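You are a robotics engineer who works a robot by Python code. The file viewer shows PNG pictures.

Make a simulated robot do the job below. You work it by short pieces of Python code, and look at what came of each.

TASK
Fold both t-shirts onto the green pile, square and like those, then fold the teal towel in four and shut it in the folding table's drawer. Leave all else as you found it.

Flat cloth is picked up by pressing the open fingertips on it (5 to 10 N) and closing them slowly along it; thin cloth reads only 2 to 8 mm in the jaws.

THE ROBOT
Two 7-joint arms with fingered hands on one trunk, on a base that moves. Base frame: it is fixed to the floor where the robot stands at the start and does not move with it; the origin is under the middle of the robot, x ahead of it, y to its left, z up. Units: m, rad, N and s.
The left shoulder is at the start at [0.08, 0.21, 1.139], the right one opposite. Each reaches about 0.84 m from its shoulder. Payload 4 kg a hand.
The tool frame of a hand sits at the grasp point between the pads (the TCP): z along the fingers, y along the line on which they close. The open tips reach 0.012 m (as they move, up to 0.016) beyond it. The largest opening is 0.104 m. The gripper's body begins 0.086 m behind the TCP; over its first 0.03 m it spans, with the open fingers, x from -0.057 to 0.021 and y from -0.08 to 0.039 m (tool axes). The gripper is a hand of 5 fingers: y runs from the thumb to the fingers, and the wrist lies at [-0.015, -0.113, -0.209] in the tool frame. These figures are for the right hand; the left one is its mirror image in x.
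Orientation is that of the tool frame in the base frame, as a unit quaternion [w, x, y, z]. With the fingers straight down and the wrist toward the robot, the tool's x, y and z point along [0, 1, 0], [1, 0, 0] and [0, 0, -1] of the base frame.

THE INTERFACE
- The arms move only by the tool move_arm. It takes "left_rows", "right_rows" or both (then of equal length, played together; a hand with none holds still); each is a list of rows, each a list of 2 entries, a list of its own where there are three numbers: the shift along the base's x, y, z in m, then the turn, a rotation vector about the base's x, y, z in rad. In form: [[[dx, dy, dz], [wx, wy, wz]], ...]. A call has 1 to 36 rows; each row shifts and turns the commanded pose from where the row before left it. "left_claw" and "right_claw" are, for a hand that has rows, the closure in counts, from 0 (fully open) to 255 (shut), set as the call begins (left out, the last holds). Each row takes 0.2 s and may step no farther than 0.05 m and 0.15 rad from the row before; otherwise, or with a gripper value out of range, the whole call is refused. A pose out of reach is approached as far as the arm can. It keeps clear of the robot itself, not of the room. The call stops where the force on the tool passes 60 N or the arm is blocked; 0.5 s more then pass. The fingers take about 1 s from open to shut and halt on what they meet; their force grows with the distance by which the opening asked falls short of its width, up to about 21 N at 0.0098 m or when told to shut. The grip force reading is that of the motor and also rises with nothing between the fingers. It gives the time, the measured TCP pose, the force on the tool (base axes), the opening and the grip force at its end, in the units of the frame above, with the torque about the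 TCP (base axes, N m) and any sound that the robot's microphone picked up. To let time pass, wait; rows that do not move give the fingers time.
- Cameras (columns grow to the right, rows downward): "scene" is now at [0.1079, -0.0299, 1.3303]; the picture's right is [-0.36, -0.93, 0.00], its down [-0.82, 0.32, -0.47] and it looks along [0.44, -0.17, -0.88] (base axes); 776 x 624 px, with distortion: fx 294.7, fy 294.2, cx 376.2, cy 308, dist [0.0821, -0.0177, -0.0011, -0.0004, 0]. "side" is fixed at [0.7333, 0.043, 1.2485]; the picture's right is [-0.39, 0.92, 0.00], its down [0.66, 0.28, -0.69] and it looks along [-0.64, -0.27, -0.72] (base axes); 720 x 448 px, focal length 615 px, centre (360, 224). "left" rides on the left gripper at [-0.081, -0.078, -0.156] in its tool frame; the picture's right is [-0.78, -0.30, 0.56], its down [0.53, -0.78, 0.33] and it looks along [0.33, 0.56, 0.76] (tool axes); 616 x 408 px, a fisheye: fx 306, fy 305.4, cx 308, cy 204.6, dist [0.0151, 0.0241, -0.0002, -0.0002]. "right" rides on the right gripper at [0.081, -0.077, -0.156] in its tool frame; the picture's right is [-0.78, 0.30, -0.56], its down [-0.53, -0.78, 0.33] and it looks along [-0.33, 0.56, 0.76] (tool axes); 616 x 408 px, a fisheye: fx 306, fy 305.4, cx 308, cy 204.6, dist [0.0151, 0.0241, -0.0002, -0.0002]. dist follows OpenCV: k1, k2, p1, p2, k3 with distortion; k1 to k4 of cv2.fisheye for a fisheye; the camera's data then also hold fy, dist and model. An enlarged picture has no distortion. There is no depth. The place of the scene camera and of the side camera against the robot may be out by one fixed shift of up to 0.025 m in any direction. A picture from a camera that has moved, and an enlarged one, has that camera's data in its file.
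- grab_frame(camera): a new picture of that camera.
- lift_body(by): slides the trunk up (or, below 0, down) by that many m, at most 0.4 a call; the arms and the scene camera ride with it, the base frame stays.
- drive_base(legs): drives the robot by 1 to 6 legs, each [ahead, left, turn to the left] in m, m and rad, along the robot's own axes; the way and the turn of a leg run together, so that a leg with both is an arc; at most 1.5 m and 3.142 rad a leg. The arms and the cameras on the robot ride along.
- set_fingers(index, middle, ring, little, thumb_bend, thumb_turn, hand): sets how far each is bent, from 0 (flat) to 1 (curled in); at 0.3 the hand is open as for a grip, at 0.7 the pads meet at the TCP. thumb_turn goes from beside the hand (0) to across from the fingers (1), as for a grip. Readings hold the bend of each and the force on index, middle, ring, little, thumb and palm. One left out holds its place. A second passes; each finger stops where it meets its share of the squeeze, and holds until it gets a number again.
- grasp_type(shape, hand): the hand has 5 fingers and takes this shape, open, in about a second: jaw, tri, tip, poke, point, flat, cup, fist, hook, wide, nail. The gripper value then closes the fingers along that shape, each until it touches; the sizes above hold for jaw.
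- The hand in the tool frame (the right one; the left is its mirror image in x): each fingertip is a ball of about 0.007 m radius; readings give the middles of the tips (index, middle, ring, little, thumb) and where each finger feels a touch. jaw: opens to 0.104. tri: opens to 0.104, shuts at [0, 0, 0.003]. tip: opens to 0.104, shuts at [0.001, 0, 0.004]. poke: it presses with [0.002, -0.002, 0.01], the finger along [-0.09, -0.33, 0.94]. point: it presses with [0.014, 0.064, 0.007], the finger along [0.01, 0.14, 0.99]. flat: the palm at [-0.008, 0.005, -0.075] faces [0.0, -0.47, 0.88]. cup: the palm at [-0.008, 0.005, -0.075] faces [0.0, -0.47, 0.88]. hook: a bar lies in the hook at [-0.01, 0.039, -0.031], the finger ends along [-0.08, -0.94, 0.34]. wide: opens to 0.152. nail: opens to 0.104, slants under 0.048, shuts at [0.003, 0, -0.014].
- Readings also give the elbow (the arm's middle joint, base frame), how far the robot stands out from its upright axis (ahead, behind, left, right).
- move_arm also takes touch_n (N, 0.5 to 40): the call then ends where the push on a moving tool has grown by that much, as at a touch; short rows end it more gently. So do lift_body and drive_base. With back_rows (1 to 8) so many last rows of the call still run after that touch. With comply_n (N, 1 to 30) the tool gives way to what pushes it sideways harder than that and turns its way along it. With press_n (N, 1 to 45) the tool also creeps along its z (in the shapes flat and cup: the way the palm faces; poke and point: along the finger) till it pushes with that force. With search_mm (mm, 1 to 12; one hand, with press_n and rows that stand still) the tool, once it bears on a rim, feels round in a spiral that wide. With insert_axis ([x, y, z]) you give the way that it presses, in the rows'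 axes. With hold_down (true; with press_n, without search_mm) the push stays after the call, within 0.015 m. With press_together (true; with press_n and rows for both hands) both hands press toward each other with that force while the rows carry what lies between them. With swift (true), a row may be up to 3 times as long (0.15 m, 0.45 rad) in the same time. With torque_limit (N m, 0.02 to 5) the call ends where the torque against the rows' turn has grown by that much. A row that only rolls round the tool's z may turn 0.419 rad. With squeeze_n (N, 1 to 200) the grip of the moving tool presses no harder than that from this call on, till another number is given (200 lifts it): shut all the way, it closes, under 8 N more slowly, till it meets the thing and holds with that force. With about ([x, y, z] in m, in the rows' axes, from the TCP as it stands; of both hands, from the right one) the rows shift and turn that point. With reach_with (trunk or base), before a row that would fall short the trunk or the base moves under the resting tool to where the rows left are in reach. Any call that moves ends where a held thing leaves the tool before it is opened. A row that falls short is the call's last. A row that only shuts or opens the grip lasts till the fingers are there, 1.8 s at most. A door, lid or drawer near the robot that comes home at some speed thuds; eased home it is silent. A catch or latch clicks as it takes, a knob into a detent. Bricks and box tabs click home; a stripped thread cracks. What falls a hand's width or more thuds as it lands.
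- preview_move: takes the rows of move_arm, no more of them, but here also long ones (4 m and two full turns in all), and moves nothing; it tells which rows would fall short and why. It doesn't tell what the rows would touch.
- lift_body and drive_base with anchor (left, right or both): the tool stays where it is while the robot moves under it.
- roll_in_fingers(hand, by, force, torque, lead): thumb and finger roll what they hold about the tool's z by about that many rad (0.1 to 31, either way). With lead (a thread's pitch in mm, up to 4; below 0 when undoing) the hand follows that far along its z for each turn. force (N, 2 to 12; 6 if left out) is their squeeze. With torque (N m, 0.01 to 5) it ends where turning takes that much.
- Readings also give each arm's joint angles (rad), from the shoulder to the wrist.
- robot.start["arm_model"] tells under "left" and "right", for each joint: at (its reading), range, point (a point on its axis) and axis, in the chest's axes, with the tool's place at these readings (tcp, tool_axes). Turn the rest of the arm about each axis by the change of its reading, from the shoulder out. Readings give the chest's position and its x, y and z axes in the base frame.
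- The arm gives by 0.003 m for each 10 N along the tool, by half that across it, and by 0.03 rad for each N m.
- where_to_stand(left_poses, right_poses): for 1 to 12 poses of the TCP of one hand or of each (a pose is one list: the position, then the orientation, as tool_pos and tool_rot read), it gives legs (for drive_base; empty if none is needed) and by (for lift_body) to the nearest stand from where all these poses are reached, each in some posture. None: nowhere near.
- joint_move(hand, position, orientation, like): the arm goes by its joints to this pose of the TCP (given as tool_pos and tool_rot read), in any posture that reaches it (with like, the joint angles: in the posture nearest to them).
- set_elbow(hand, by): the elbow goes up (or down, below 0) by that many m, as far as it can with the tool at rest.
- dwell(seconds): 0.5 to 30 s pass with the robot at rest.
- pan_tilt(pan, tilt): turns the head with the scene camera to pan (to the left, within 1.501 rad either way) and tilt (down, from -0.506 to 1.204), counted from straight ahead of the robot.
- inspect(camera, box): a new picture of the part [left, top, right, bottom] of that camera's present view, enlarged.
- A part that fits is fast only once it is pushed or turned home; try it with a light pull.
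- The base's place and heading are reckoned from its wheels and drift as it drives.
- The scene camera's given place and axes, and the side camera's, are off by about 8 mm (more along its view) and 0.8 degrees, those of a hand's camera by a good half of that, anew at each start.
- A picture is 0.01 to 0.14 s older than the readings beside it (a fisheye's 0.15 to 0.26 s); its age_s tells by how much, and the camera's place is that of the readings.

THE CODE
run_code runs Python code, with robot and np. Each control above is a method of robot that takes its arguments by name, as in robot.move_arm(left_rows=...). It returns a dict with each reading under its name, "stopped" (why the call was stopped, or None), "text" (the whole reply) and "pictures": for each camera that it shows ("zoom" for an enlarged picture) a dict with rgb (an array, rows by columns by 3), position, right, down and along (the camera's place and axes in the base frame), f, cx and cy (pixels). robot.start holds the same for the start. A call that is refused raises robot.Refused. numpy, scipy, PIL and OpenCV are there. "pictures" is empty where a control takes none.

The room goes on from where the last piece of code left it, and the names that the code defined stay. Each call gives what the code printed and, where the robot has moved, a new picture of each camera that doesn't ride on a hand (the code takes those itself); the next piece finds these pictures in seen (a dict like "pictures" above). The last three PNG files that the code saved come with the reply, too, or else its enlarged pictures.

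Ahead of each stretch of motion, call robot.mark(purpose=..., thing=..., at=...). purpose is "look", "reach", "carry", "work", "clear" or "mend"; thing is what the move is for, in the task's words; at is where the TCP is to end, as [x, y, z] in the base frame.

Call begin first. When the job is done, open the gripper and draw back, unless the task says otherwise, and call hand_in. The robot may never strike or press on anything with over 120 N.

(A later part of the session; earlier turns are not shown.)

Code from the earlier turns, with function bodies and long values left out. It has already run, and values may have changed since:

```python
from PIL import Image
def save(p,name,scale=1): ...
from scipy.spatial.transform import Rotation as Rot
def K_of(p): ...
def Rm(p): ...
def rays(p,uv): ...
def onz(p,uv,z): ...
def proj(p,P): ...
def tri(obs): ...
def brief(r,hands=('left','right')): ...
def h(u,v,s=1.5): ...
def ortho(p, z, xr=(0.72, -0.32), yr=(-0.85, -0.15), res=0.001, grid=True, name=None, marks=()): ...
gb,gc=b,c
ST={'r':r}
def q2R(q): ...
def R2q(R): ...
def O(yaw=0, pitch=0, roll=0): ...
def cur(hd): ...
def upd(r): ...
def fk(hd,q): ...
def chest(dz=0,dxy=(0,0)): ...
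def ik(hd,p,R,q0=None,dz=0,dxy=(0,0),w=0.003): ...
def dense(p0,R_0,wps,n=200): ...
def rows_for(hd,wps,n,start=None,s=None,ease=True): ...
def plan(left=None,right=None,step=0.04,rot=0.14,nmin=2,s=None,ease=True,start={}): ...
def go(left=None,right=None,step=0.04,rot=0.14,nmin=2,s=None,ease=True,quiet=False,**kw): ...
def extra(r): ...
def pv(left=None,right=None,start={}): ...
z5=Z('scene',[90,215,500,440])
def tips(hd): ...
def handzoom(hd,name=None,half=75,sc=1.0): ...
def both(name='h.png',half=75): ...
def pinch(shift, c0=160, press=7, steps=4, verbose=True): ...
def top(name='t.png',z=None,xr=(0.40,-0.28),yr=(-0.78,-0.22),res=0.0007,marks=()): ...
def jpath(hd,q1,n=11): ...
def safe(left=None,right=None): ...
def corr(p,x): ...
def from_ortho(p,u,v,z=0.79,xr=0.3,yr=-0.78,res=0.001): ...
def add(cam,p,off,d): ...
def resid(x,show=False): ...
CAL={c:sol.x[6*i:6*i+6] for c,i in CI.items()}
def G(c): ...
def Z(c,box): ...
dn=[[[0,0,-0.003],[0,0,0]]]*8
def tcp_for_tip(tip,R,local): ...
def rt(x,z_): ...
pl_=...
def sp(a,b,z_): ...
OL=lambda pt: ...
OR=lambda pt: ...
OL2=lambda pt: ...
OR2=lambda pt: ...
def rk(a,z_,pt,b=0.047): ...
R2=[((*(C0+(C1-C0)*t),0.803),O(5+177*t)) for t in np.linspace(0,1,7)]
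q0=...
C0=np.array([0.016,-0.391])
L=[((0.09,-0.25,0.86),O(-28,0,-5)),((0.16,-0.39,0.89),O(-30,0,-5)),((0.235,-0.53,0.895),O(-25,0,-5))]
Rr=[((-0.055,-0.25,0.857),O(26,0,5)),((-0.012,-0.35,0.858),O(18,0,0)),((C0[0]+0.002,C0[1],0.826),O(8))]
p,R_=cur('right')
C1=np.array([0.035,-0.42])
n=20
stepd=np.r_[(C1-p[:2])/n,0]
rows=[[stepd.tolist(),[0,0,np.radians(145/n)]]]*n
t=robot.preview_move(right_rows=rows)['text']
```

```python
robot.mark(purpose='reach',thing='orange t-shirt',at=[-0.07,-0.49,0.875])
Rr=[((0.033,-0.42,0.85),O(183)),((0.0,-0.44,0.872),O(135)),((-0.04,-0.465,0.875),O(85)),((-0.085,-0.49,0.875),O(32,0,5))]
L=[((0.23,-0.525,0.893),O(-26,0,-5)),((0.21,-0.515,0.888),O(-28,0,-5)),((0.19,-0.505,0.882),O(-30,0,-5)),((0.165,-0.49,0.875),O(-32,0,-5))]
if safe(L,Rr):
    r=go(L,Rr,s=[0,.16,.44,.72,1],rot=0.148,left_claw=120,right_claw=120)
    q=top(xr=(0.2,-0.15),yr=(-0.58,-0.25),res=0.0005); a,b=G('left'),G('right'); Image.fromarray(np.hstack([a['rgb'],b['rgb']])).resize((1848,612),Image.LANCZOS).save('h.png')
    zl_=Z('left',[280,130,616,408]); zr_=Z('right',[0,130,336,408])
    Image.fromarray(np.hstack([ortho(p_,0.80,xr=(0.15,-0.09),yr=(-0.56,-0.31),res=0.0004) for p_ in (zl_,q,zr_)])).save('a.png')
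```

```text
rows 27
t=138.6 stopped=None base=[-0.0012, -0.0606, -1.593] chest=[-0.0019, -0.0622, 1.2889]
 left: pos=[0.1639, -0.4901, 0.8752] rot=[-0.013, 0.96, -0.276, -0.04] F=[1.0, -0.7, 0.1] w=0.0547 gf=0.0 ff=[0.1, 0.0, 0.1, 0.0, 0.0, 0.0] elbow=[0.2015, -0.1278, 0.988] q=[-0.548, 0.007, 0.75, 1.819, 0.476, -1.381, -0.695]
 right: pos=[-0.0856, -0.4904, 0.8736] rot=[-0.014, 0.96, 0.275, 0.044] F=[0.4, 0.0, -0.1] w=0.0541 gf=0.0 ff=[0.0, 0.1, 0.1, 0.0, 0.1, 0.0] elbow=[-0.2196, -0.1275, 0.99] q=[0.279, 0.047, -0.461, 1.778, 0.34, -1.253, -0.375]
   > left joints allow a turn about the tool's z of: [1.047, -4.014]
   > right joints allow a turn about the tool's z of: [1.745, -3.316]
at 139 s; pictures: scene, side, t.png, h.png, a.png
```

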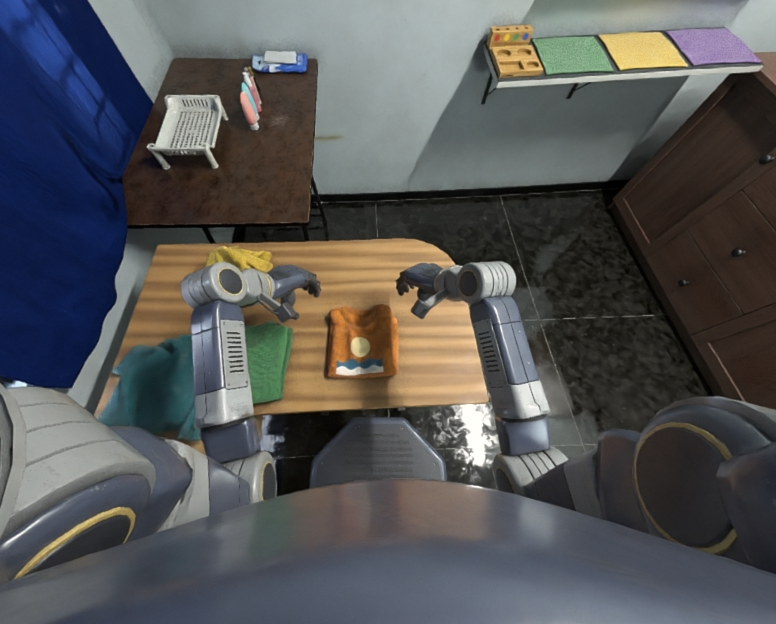

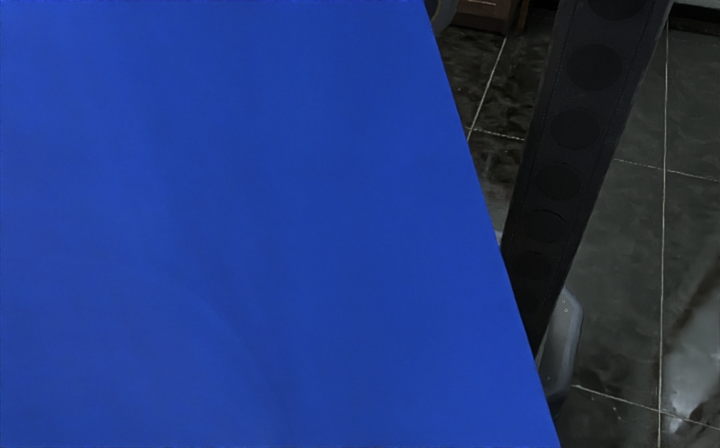

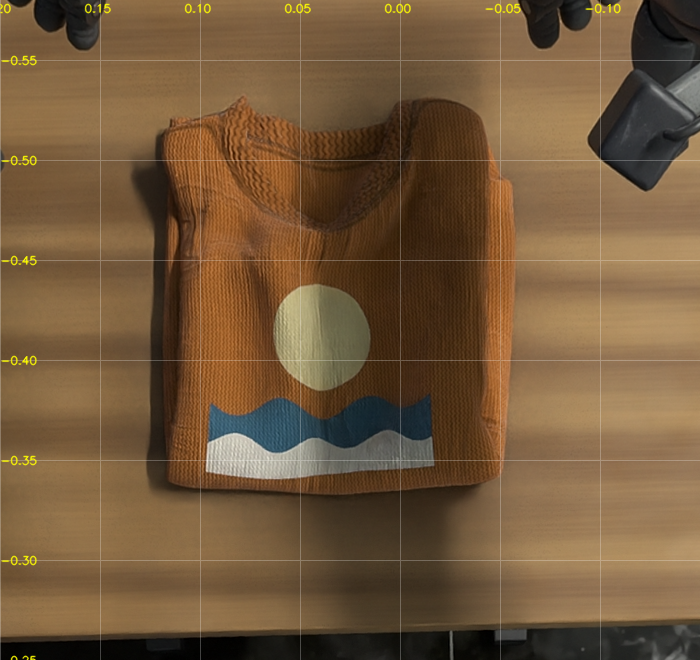

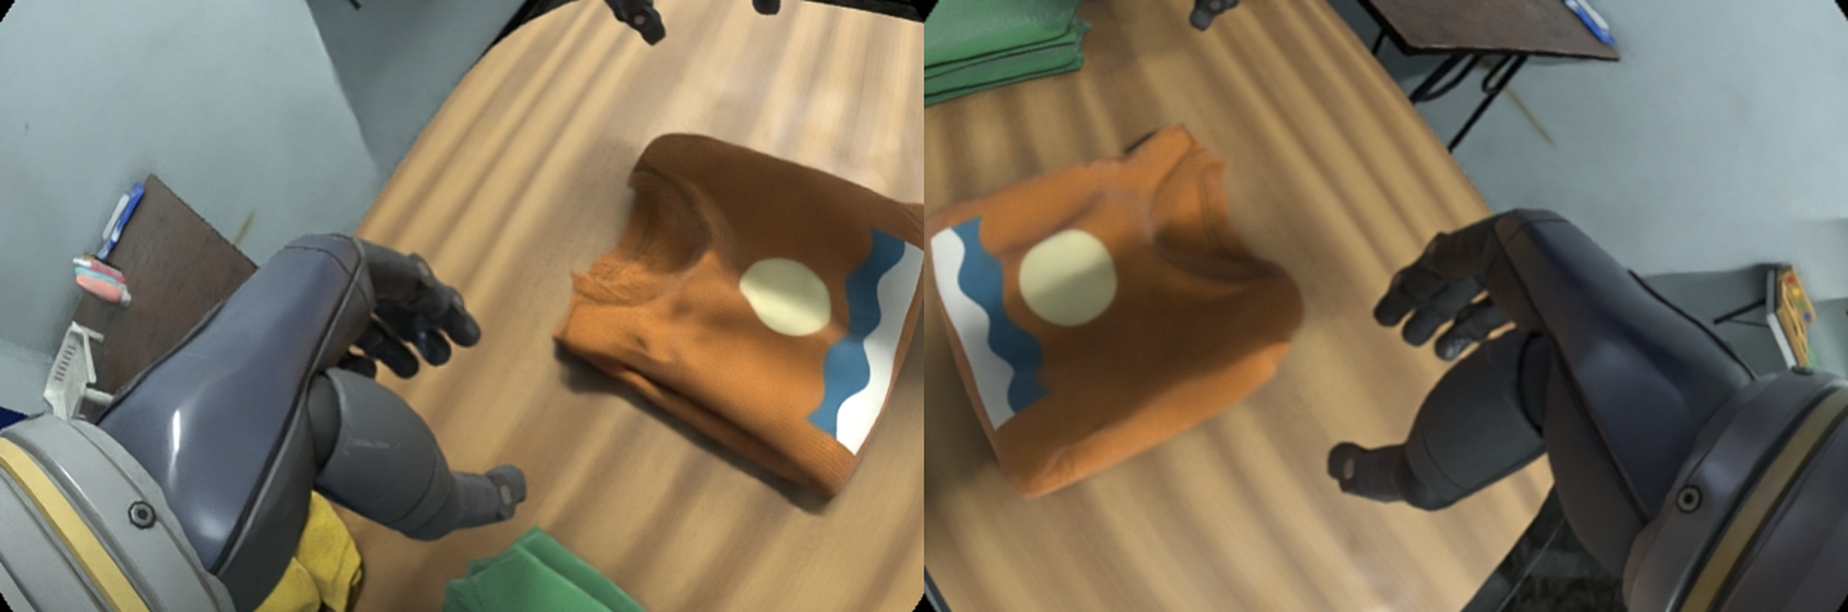

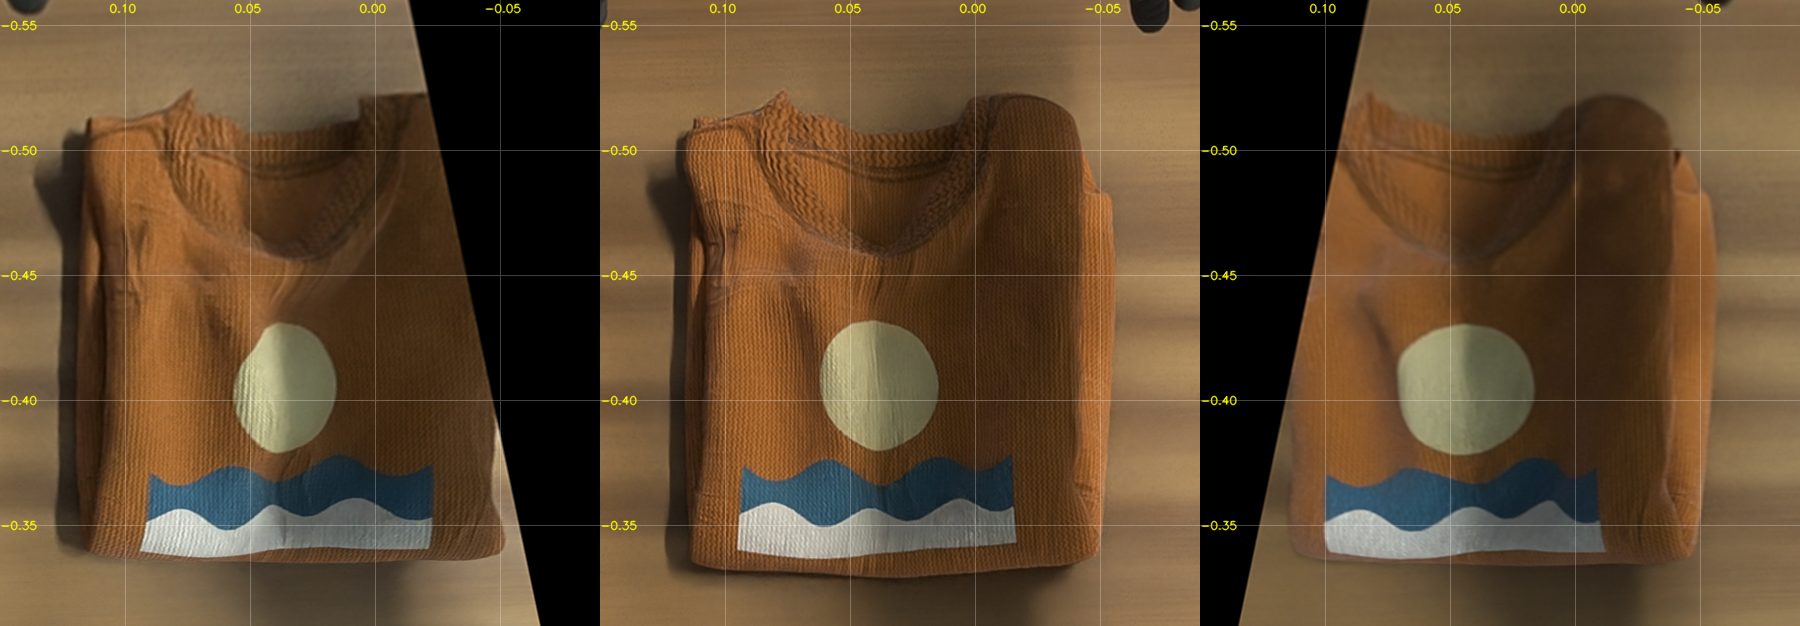

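```python
z5c=corr(z5,CAL['scene']); gcc=corr(gc,CAL['left']); zr2=Z('right',[0,0,200,140]); zl2=Z('left',[250,300,500,408])
rows_=[]
for zz in (0.81,0.825):
    rows_.append(np.hstack([ortho(p_,zz,xr=(0.42,0.17),yr=(-0.51,-0.25),res=0.0005) for p_ in (z5c,gcc,pl_)]))
Image.fromarray(np.vstack(rows_)).save('a.png')
for dz in (0.05,0.1):
  for hd,p,R in [('right',(0.24,-0.33,0.985),O(18,10,10)),('right',(0.24,-0.42,0.84),O(18,-15,15)),('left',(0.35,-0.33,0.985),O(-14,10,-10)),('left',(0.35,-0.42,0.84),O(-14,-15,-15))]:
    q_,e,el,wr=ik(hd,p,R,dz=dz,q0=np.array([-0.5,0.2,0,1.7,0.3,-1.2,0]) if hd=='right' else np.array([0.5,0.0,0,1.7,0.3,-1.2,0])); print(dz,hd,p,q_.round(2),round(e,4),el.round(2),wr.round(2))
```

```text
0.05 right (0.24, -0.33, 0.985) [-1.14  0.38 -0.35  1.53 -0.54 -1.38  1.16] 0.0001 [-0.13 -0.18  1.05] [ 0.15 -0.21  1.17]
0.05 right (0.24, -0.42, 0.84) [-0.95  0.58 -0.09  0.88 -0.05 -1.01  0.84] 0.0001 [-0.1  -0.22  1.08] [ 0.16 -0.39  1.06]
0.05 left (0.35, -0.33, 0.985) [ 0.88 -0.07  0.46  2.    0.93 -1.93 -1.17] 0.0001 [ 0.17 -0.13  1.04] [ 0.44 -0.2   1.17]
0.05 left (0.35, -0.42, 0.84) [ 0.72  0.15  0.08  1.43  0.44 -1.55 -0.9 ] 0.0001 [ 0.22 -0.17  1.04] [ 0.43 -0.38  1.06]
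0.1 right (0.24, -0.33, 0.985) [-1.13  0.33 -0.36  1.42 -0.58 -1.25  1.26] 0.0002 [-0.15 -0.18  1.1 ] [ 0.15 -0.21  1.17]
0.1 right (0.24, -0.42, 0.84) [-0.97  0.61 -0.08  0.66 -0.06 -0.83  0.85] 0.0002 [-0.09 -0.23  1.13] [ 0.16 -0.39  1.06]
0.1 left (0.35, -0.33, 0.985) [ 0.82 -0.14  0.49  1.87  0.92 -1.78 -1.29] 0.0001 [ 0.16 -0.11  1.09] [ 0.44 -0.2   1.17]
0.1 left (0.35, -0.42, 0.84) [ 0.72  0.15  0.08  1.26  0.44 -1.4  -0.98] 0.0001 [ 0.22 -0.17  1.09] [ 0.43 -0.38  1.06]
at 139 s; pictures: a.png
```

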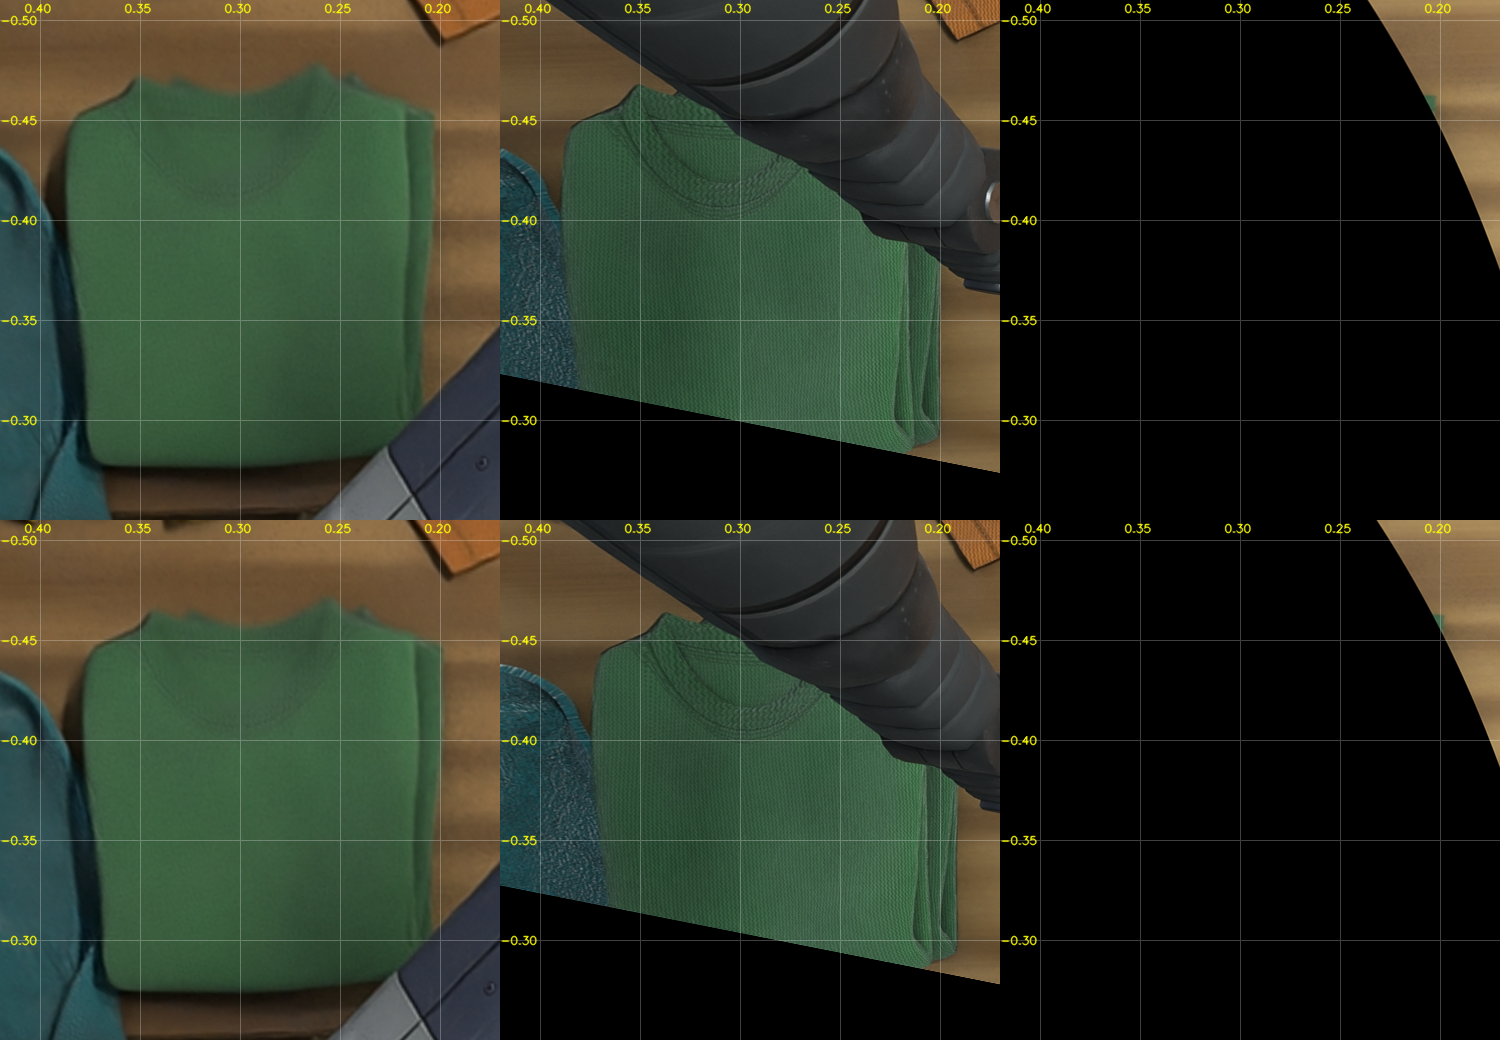

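```python
OL3=lambda pt,rl=10,dy=0: O(-16+dy,pt,-rl); OR3=lambda pt,rl=10,dy=0: O(16+dy,pt,rl)
robot.mark(purpose='reach',thing='orange t-shirt',at=[-0.02,-0.501,0.796])
L=[((0.098,-0.495,0.852),OL3(-4)),((0.088,-0.496,0.815),OL3(-5))]
Rr=[((-0.031,-0.50,0.852),OR3(-4)),((-0.021,-0.502,0.815),OR3(-5))]
if safe(L,Rr):
    r=go(L,Rr,s=[0,.62,1],step=0.03)
    r=upd(robot.move_arm(left_rows=dn+dn[:2],right_rows=dn+dn[:2],touch_n=3)); brief(r)
    hl,hr=both(half=100); print(tips('left').round(3),tips('right').round(3))
```

```text
rows 5
t=140.5 stopped=None base=[-0.0012, -0.0606, -1.593] chest=[-0.0019, -0.0623, 1.2889]
 left: pos=[0.0883, -0.4955, 0.8149] rot=[-0.054, 0.986, -0.134, -0.082] F=[-0.5, -0.6, -0.3] w=0.0548 gf=0.1 ff=[0.0, 0.1, 0.1, 0.1, 0.1, 0.0] elbow=[0.216, -0.1204, 0.9893] q=[-0.696, -0.023, 0.555, 1.653, 0.237, -1.087, -0.093]
 right: pos=[-0.0226, -0.5012, 0.8166] rot=[-0.055, 0.987, 0.132, 0.078] F=[0.5, 0.1, 0.1] w=0.0542 gf=0.0 ff=[0.1, 0.0, 0.0, 0.1, 0.1, 0.0] elbow=[-0.2253, -0.1536, 0.9884] q=[0.091, 0.122, -0.565, 1.536, 0.108, -1.061, 0.23]
   > left joints allow a turn about the tool's z of: [3.142, -3.316]
   > right joints allow a turn about the tool's z of: [2.793, -2.618]
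t=142.7 stopped=stopped in row 8 (left hand): the force on the tool changed by as much as was asked; the commanded pose now lies on the row's line, as far along as the tool got base=[-0.0012, -0.0606, -1.593] chest=[-0.002, -0.0621, 1.2888]
 left: pos=[0.0888, -0.4956, 0.7975] rot=[-0.054, 0.986, -0.134, -0.082] F=[0.0, 0.8, 1.3] w=0.0552 gf=0.1 ff=[0.1, 0.0, 0.1, 0.0, 0.1, 0.0] elbow=[0.216, -0.1221, 0.9891] q=[-0.693, -0.026, 0.552, 1.597, 0.248, -1.033, -0.108]
 right: pos=[-0.0215, -0.5014, 0.7972] rot=[-0.055, 0.987, 0.132, 0.077] F=[0.7, -0.7, 0.8] w=0.0546 gf=0.1 ff=[0.0, 0.1, 0.0, 0.1, 0.1, 0.0] elbow=[-0.2267, -0.1531, 0.9861] q=[0.086, 0.119, -0.564, 1.478, 0.108, -1.0, 0.229]
[[ 0.073 -0.526  0.792]
 [ 0.089 -0.531  0.788]
 [ 0.104 -0.536  0.79 ]
 [ 0.121 -0.543  0.799]
 [ 0.098 -0.461  0.797]] [[-0.006 -0.532  0.79 ]
 [-0.022 -0.536  0.788]
 [-0.038 -0.543  0.79 ]
 [-0.054 -0.55   0.798]
 [-0.03  -0.467  0.798]]
at 143 s; pictures: scene, side, h.png
```

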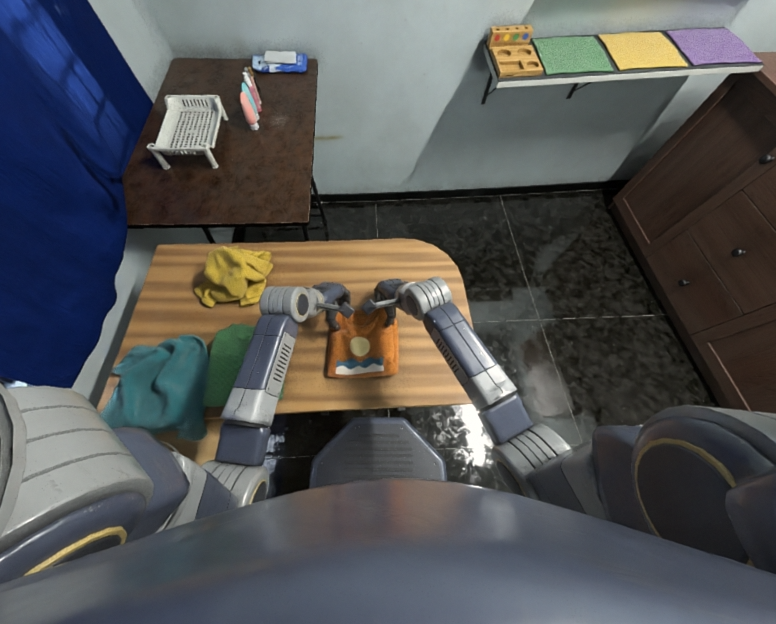

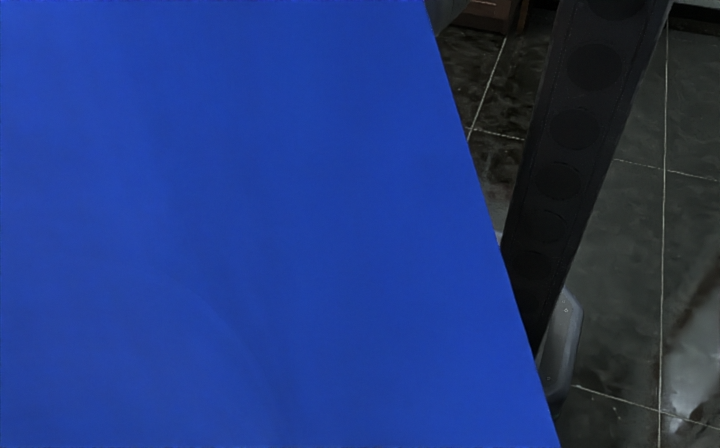

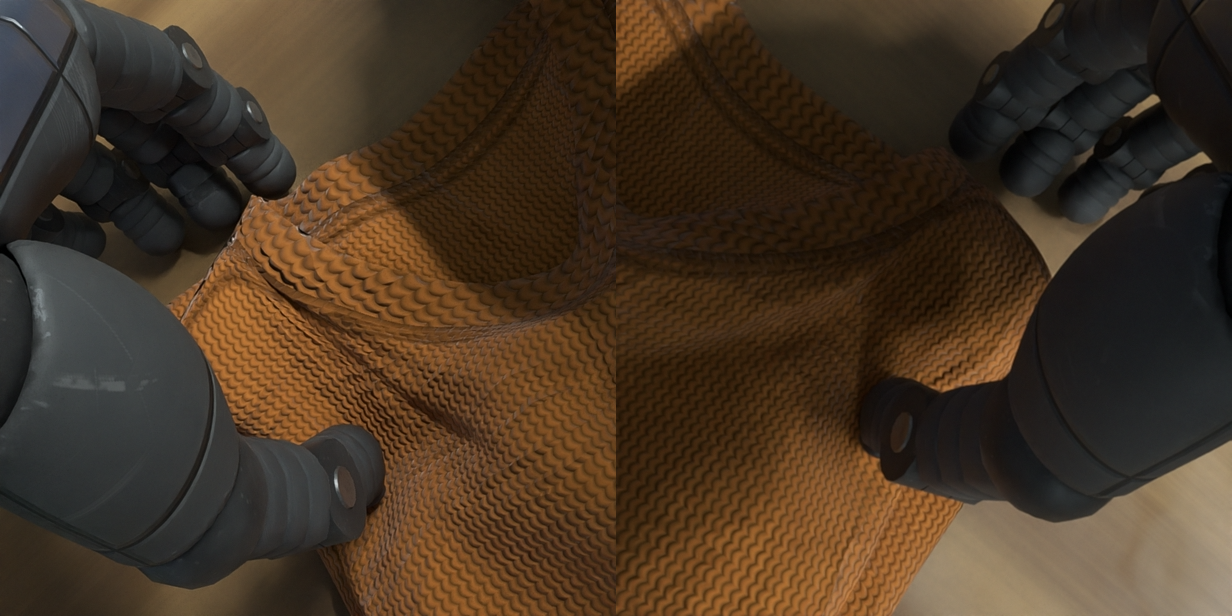

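```python
robot.mark(purpose='work',thing='orange t-shirt',at=[-0.021,-0.48,0.797])
r=pinch({'left':(0,0.021),'right':(0,0.021)},c0=120,steps=4,press=5)
hl,hr=both('a.png',half=100); q=top(xr=(0.2,-0.15),yr=(-0.58,-0.25),res=0.0005)
PG={hd:cur(hd)[0] for hd in ('left','right')}
```

```text
t=143.4 stopped=None base=[-0.0012, -0.0606, -1.593] chest=[-0.0008, -0.0623, 1.2894]
 left: pos=[0.0883, -0.4961, 0.7957] rot=[-0.052, 0.986, -0.133, -0.082] F=[-0.8, -0.2, 4.6] w=0.055 gf=0.0 ff=[0.1, 2.1, 0.4, 0.0, 0.0, 0.0] elbow=[0.2132, -0.1202, 0.9924] q=[-0.693, -0.028, 0.55, 1.592, 0.248, -1.023, -0.11]
 right: pos=[-0.0209, -0.5027, 0.7966] rot=[-0.054, 0.987, 0.132, 0.078] F=[-0.6, 0.2, 4.1] w=0.0547 gf=0.0 ff=[0.0, 2.3, 0.1, 0.1, 0.0, 0.0] elbow=[-0.2267, -0.1531, 0.9861] q=[0.086, 0.119, -0.564, 1.473, 0.106, -0.993, 0.227]
   > left joints allow a turn about the tool's z of: [2.793, -3.142]
   > right joints allow a turn about the tool's z of: [2.618, -2.269]
153 144.7 None [('left', [0.0888, -0.4892, 0.796], [1.5, 0.0, 3.2], 0.0346, 8.5, [0.0, 0.0, 0.0, 0.0, 0.0, 0.0]), ('right', [-0.0217, -0.4963, 0.7966], [-0.4, 0.8, 3.0], 0.0342, 9.4, [0.1, 0.1, 0.0, 0.0, 0.0, 0.0])]
187 145.7 None [('left', [0.0899, -0.4857, 0.7968], [-0.9, -1.3, 3.6], 0.0242, 1.7, [0.1, 0.0, 0.0, 0.0, 0.0, 0.0]), ('right', [-0.0198, -0.4926, 0.7956], [0.7, -0.5, 4.6], 0.0225, 0.9, [0.0, 0.0, 0.0, 0.0, 0.0, 0.0])]
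221 146.9 None [('left', [0.0883, -0.4801, 0.7964], [-0.8, -1.5, 4.4], 0.0161, 11.0, [0.0, 0.1, 0.0, 0.0, 0.0, 0.1]), ('right', [-0.0207, -0.4866, 0.7964], [-0.4, -0.1, 3.7], 0.0157, 8.8, [0.1, 0.0, 0.0, 0.0, 0.0, 0.0])]
255 148.1 None [('left', [0.0876, -0.4757, 0.7967], [-2.2, -0.9, 6.3], 0.0081, 20.4, [0.0, 0.0, 0.1, 0.0, 0.0, 0.1]), ('right', [-0.0203, -0.4823, 0.796], [-0.5, -1.5, 6.0], 0.0071, 20.9, [0.0, 0.1, 0.0, 0.1, 0.0, 0.0])]
at 148 s; pictures: scene, side, a.png, t.png
```

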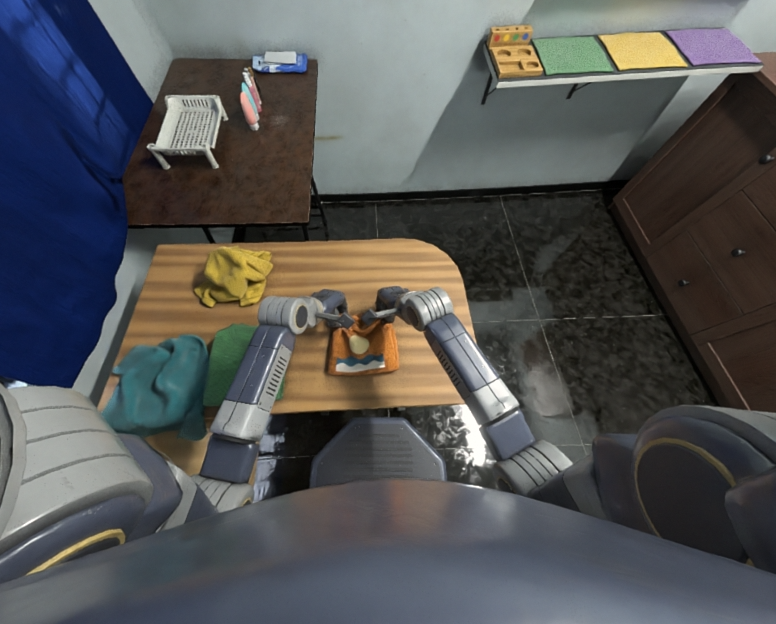

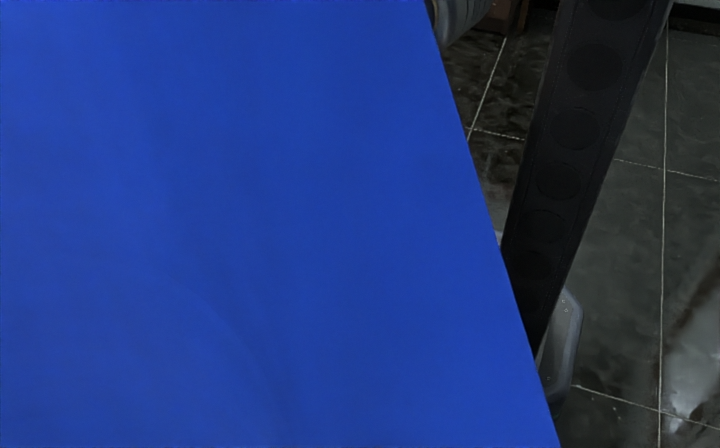

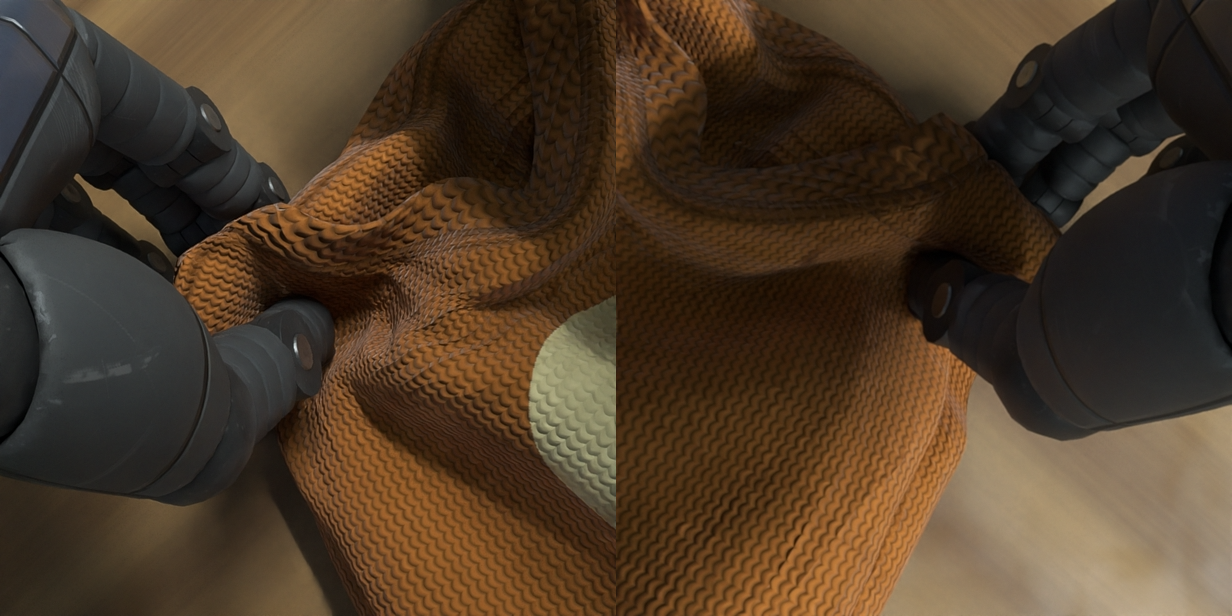

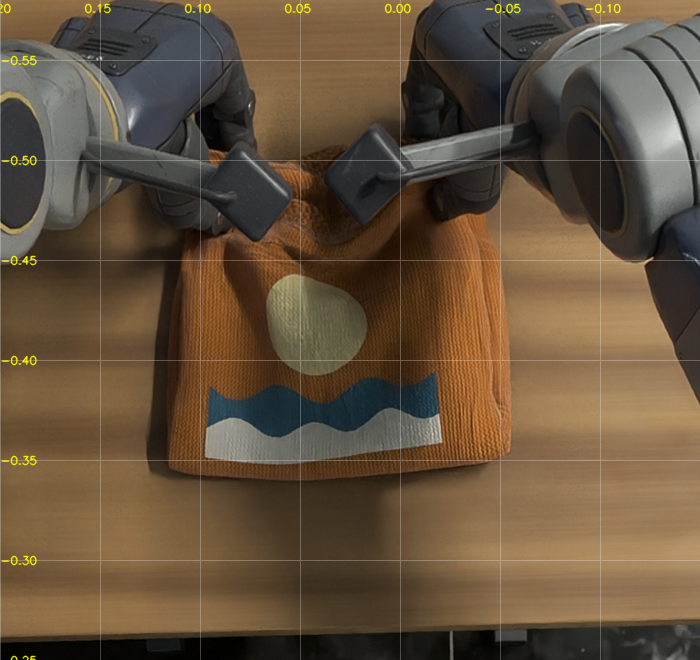

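```python
def hands(name='h.png'):
    a,b=G('left'),G('right'); Image.fromarray(np.hstack([a['rgb'],b['rgb']])).resize((1848,612),Image.LANCZOS).save(name); return a,b
robot.mark(purpose='carry',thing='orange t-shirt',at=[0.248,-0.43,0.832])
r=upd(robot.lift_body(by=0.09)); brief(r); extra(r)
hands(); q=top(xr=(0.2,-0.15),yr=(-0.65,-0.25),res=0.0005)
```

```text
t=150.0 stopped=None base=[-0.0011, -0.0606, -1.593] chest=[-0.0017, -0.0619, 1.3787]
 left: pos=[0.0894, -0.4742, 0.8858] rot=[-0.054, 0.986, -0.134, -0.083] F=[0.2, -0.1, -0.6] w=0.0065 gf=9.0 ff=[0.0, 0.0, 0.0, 0.0, 0.0, 0.0] elbow=[0.2333, -0.1026, 1.0846] q=[-0.714, -0.112, 0.515, 1.649, 0.257, -0.998, -0.047]
 right: pos=[-0.0203, -0.4798, 0.8829] rot=[-0.055, 0.987, 0.131, 0.077] F=[0.2, 0.4, 0.3] w=0.0043 gf=9.7 ff=[0.1, 0.0, 0.0, 0.0, 0.0, 0.0] elbow=[-0.2249, -0.1292, 1.0775] q=[0.091, 0.04, -0.56, 1.531, 0.07, -0.988, 0.22]
at 150 s; pictures: scene, side, h.png, t.png
```

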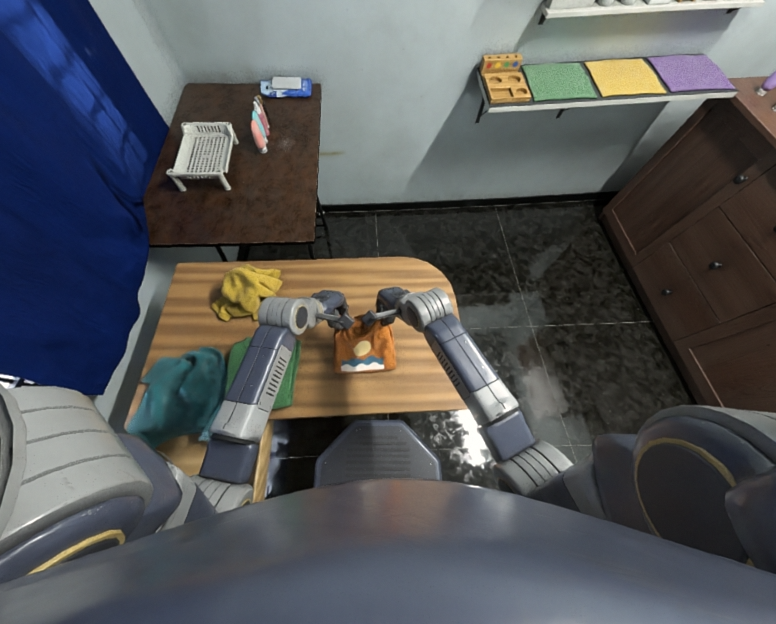

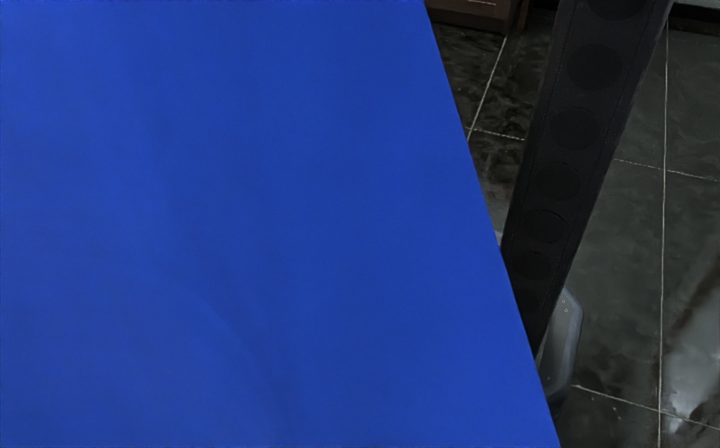

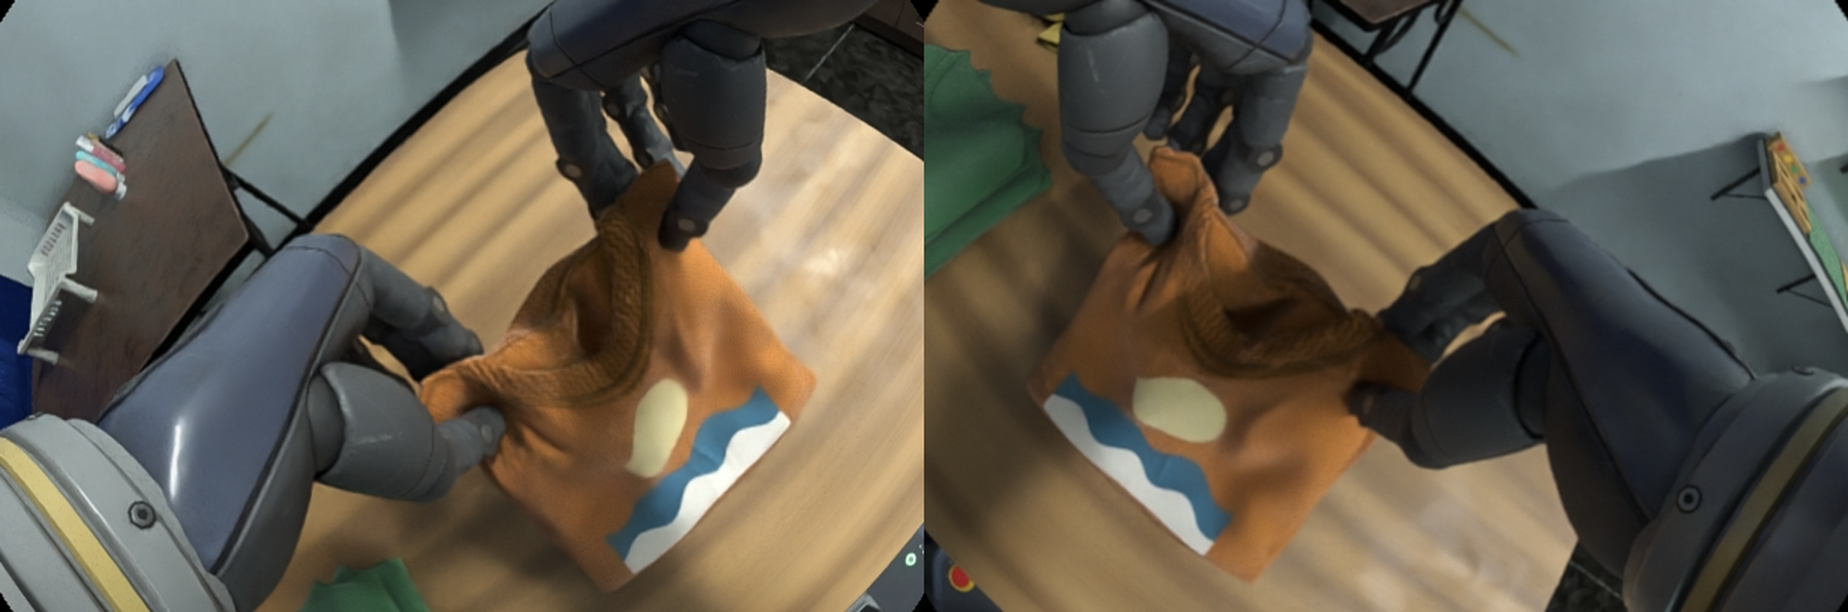

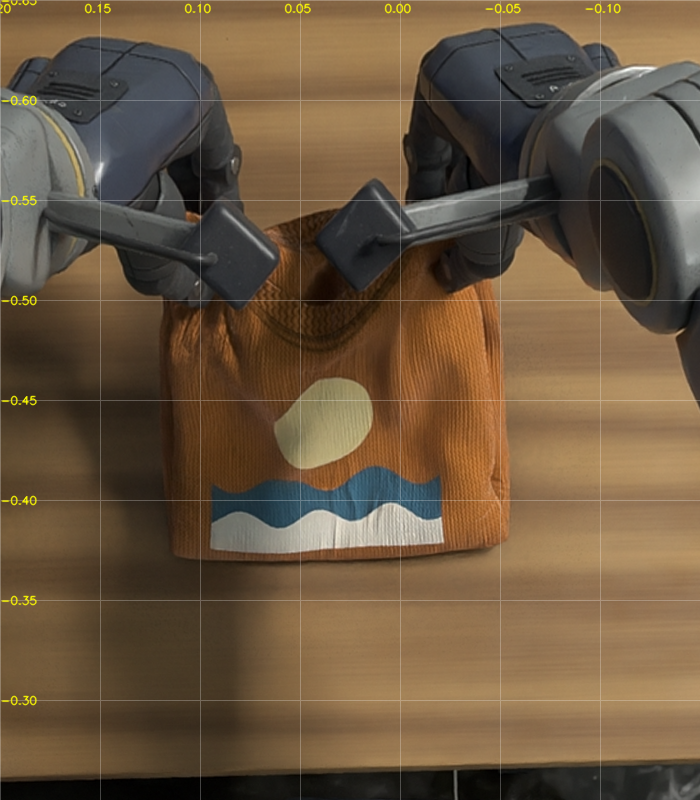

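```python
dL=(PG['left']-PG['right'])/2; dL[2]=0; print(dL)
def pair(c,pt,rl=10,dy=0,k=1.0):
    d=Rot.from_euler('z',dy,degrees=True).apply(dL)*k
    return (np.array(c)+d,OL3(pt,rl,dy)),(np.array(c)-d,OR3(pt,rl,dy))
W=[pair((0.045,-0.43,0.945),-5,10,0,1.02),pair((0.13,-0.385,0.985),-5,11,0,1.04),pair((0.23,-0.34,0.99),-5,12,0,1.04),pair((0.301,-0.315,0.985),-5,12,0,1.04)]
W2=[pair((0.301,-0.35,0.93),-10,14,0,1.04),pair((0.302,-0.42,0.84),-15,16,0,1.04)]
L=[w[0] for w in W]; Rr=[w[1] for w in W]
ok=safe(L+[w[0] for w in W2],Rr+[w[1] for w in W2]); print(ok)
if ok:
    r=go(L,Rr,step=0.03,s=[0,.23,.53,.8,1],left_claw=255,right_claw=255)
    a,b=hands(); q=top(xr=(0.55,0.1),yr=(-0.6,-0.18),res=0.0006,z=0.812)
```

```text
[0.05395 0.0033  0.     ]
True
rows 17
t=154.8 stopped=None base=[-0.0011, -0.0606, -1.593] chest=[0.0014, -0.0615, 1.3787]
 left: pos=[0.3557, -0.3121, 0.9851] rot=[-0.056, 0.985, -0.132, -0.097] F=[-0.6, 0.0, -0.5] w=0.0064 gf=9.8 ff=[0.0, 0.1, 0.0, 0.0, 0.0, 0.0] elbow=[0.3014, 0.0319, 1.1549] q=[-0.562, -0.712, 1.253, 1.937, 1.197, -1.377, -0.738]
 right: pos=[0.2453, -0.3185, 0.9867] rot=[-0.057, 0.984, 0.137, 0.099] F=[-0.3, 0.5, -0.5] w=0.0012 gf=9.9 ff=[0.0, 0.1, 0.1, 0.1, 0.0, 0.1] elbow=[-0.1271, -0.2567, 1.1169] q=[-0.744, 0.552, -0.857, 1.421, -0.077, -1.45, 1.36]
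   > left joints allow a turn about the tool's z of: [2.967, -2.094]
   > right joints allow a turn about the tool's z of: [1.92, -3.142]
at 155 s; pictures: scene, side, h.png, t.png
```

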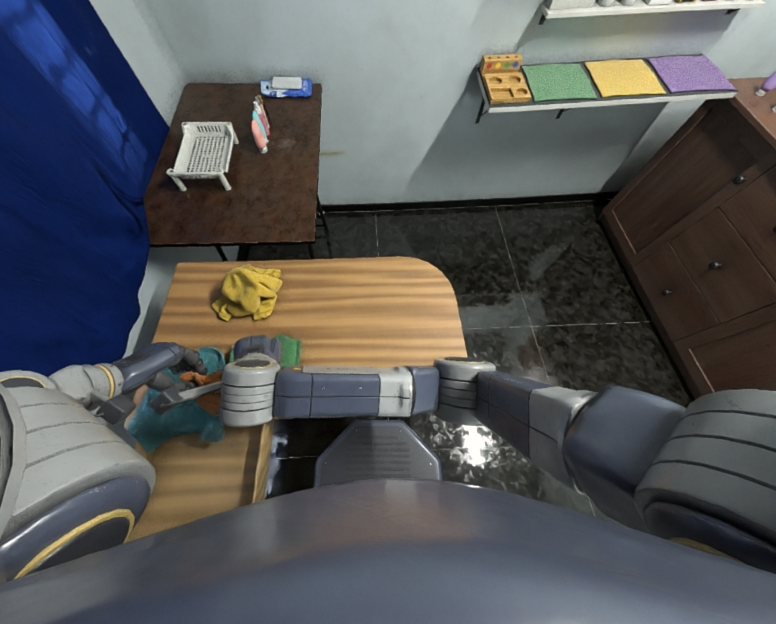

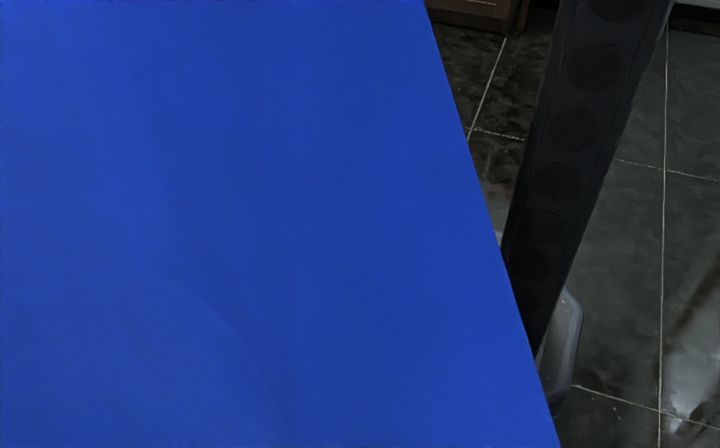

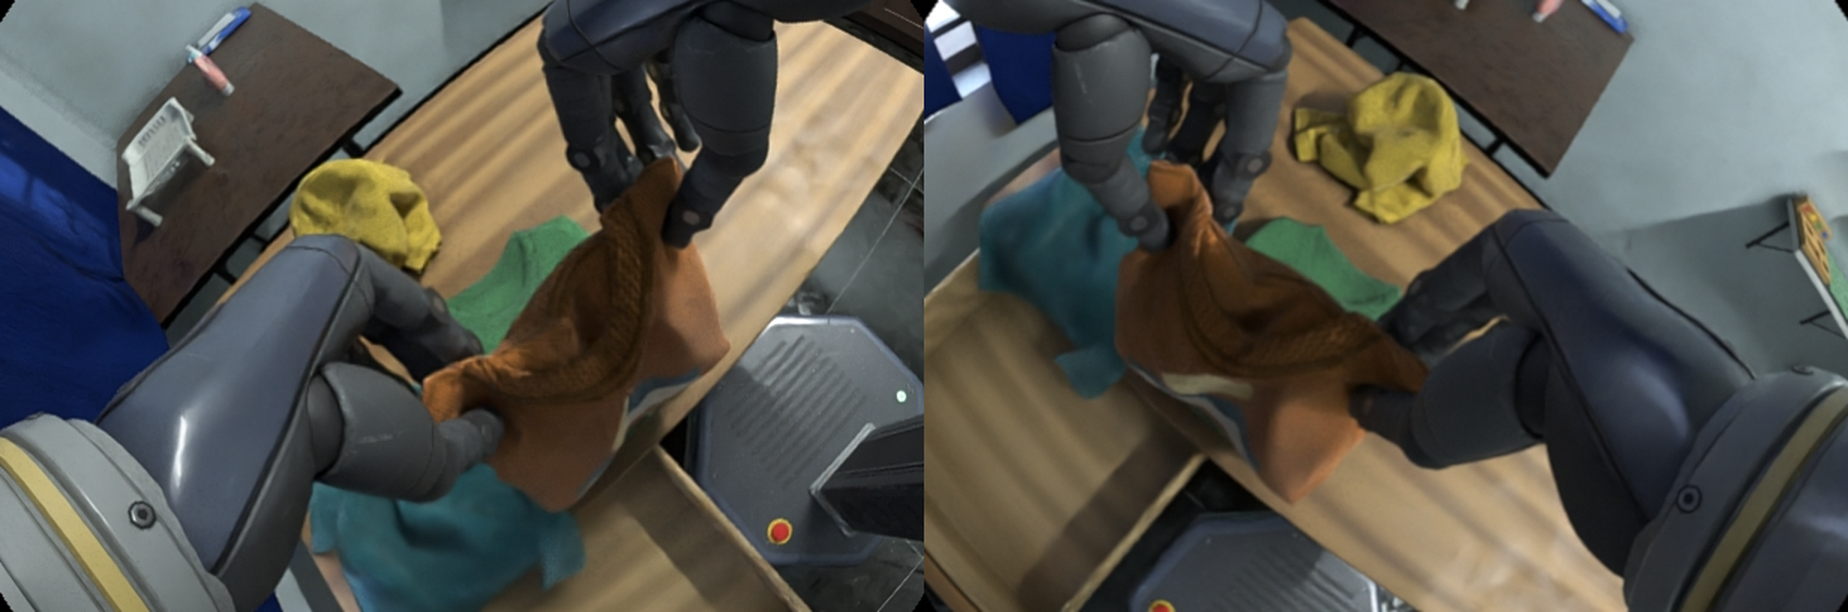

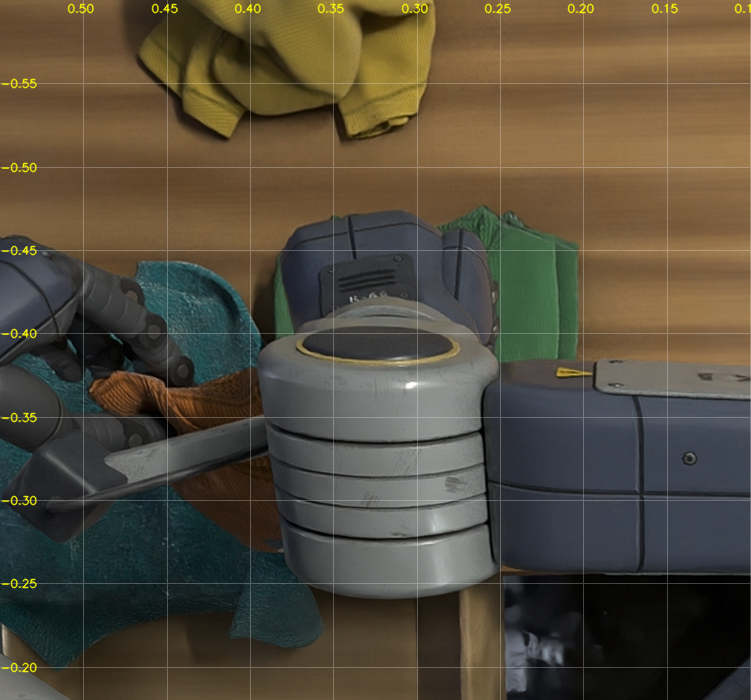

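```python
print('R corner',tri([(a,h(729,345)),(b,h(369,502))])); print('L corner',tri([(a,h(560,512)),(b,h(199,362))]))
za=Z('left',[280,130,540,380]); zb=Z('right',[90,100,350,350]); Image.fromarray(np.hstack([za['rgb'],zb['rgb']])).resize((1700,int(1700*za['rgb'].shape[0]/(2*za['rgb'].shape[1]))),Image.LANCZOS).save('a.png') if za['rgb'].shape==zb['rgb'].shape else (save(za,'a.png'),save(zb,'b.png'))
print(ST['r']['right_fingertips'],ST['r']['left_fingertips'],ST['r']['right_bend'])
```

```text
R corner (array([ 0.22697731, -0.2668444 ,  0.87994657]), [4.5575710607191996e-05, 4.5575710607340105e-05])
L corner (array([ 0.38066882, -0.26312128,  0.81046298]), [0.00038505751996509914, 0.00038505751996508933])
[[0.0063, 0.0095, 0.0053], [-0.0114, 0.0097, 0.0054], [-0.0286, 0.0027, 0.0], [-0.0428, 0.0043, -0.012], [0.0011, -0.009, 0.0025]] [[-0.0057, 0.0104, 0.0041], [0.0107, 0.0119, 0.0027], [0.0277, 0.0043, 0.0001], [0.0421, 0.0058, -0.0121], [-0.0007, -0.0089, 0.0016]] [0.67, 0.68, 0.71, 0.71, 0.69, 1.0]
at 155 s; pictures: a.png
```

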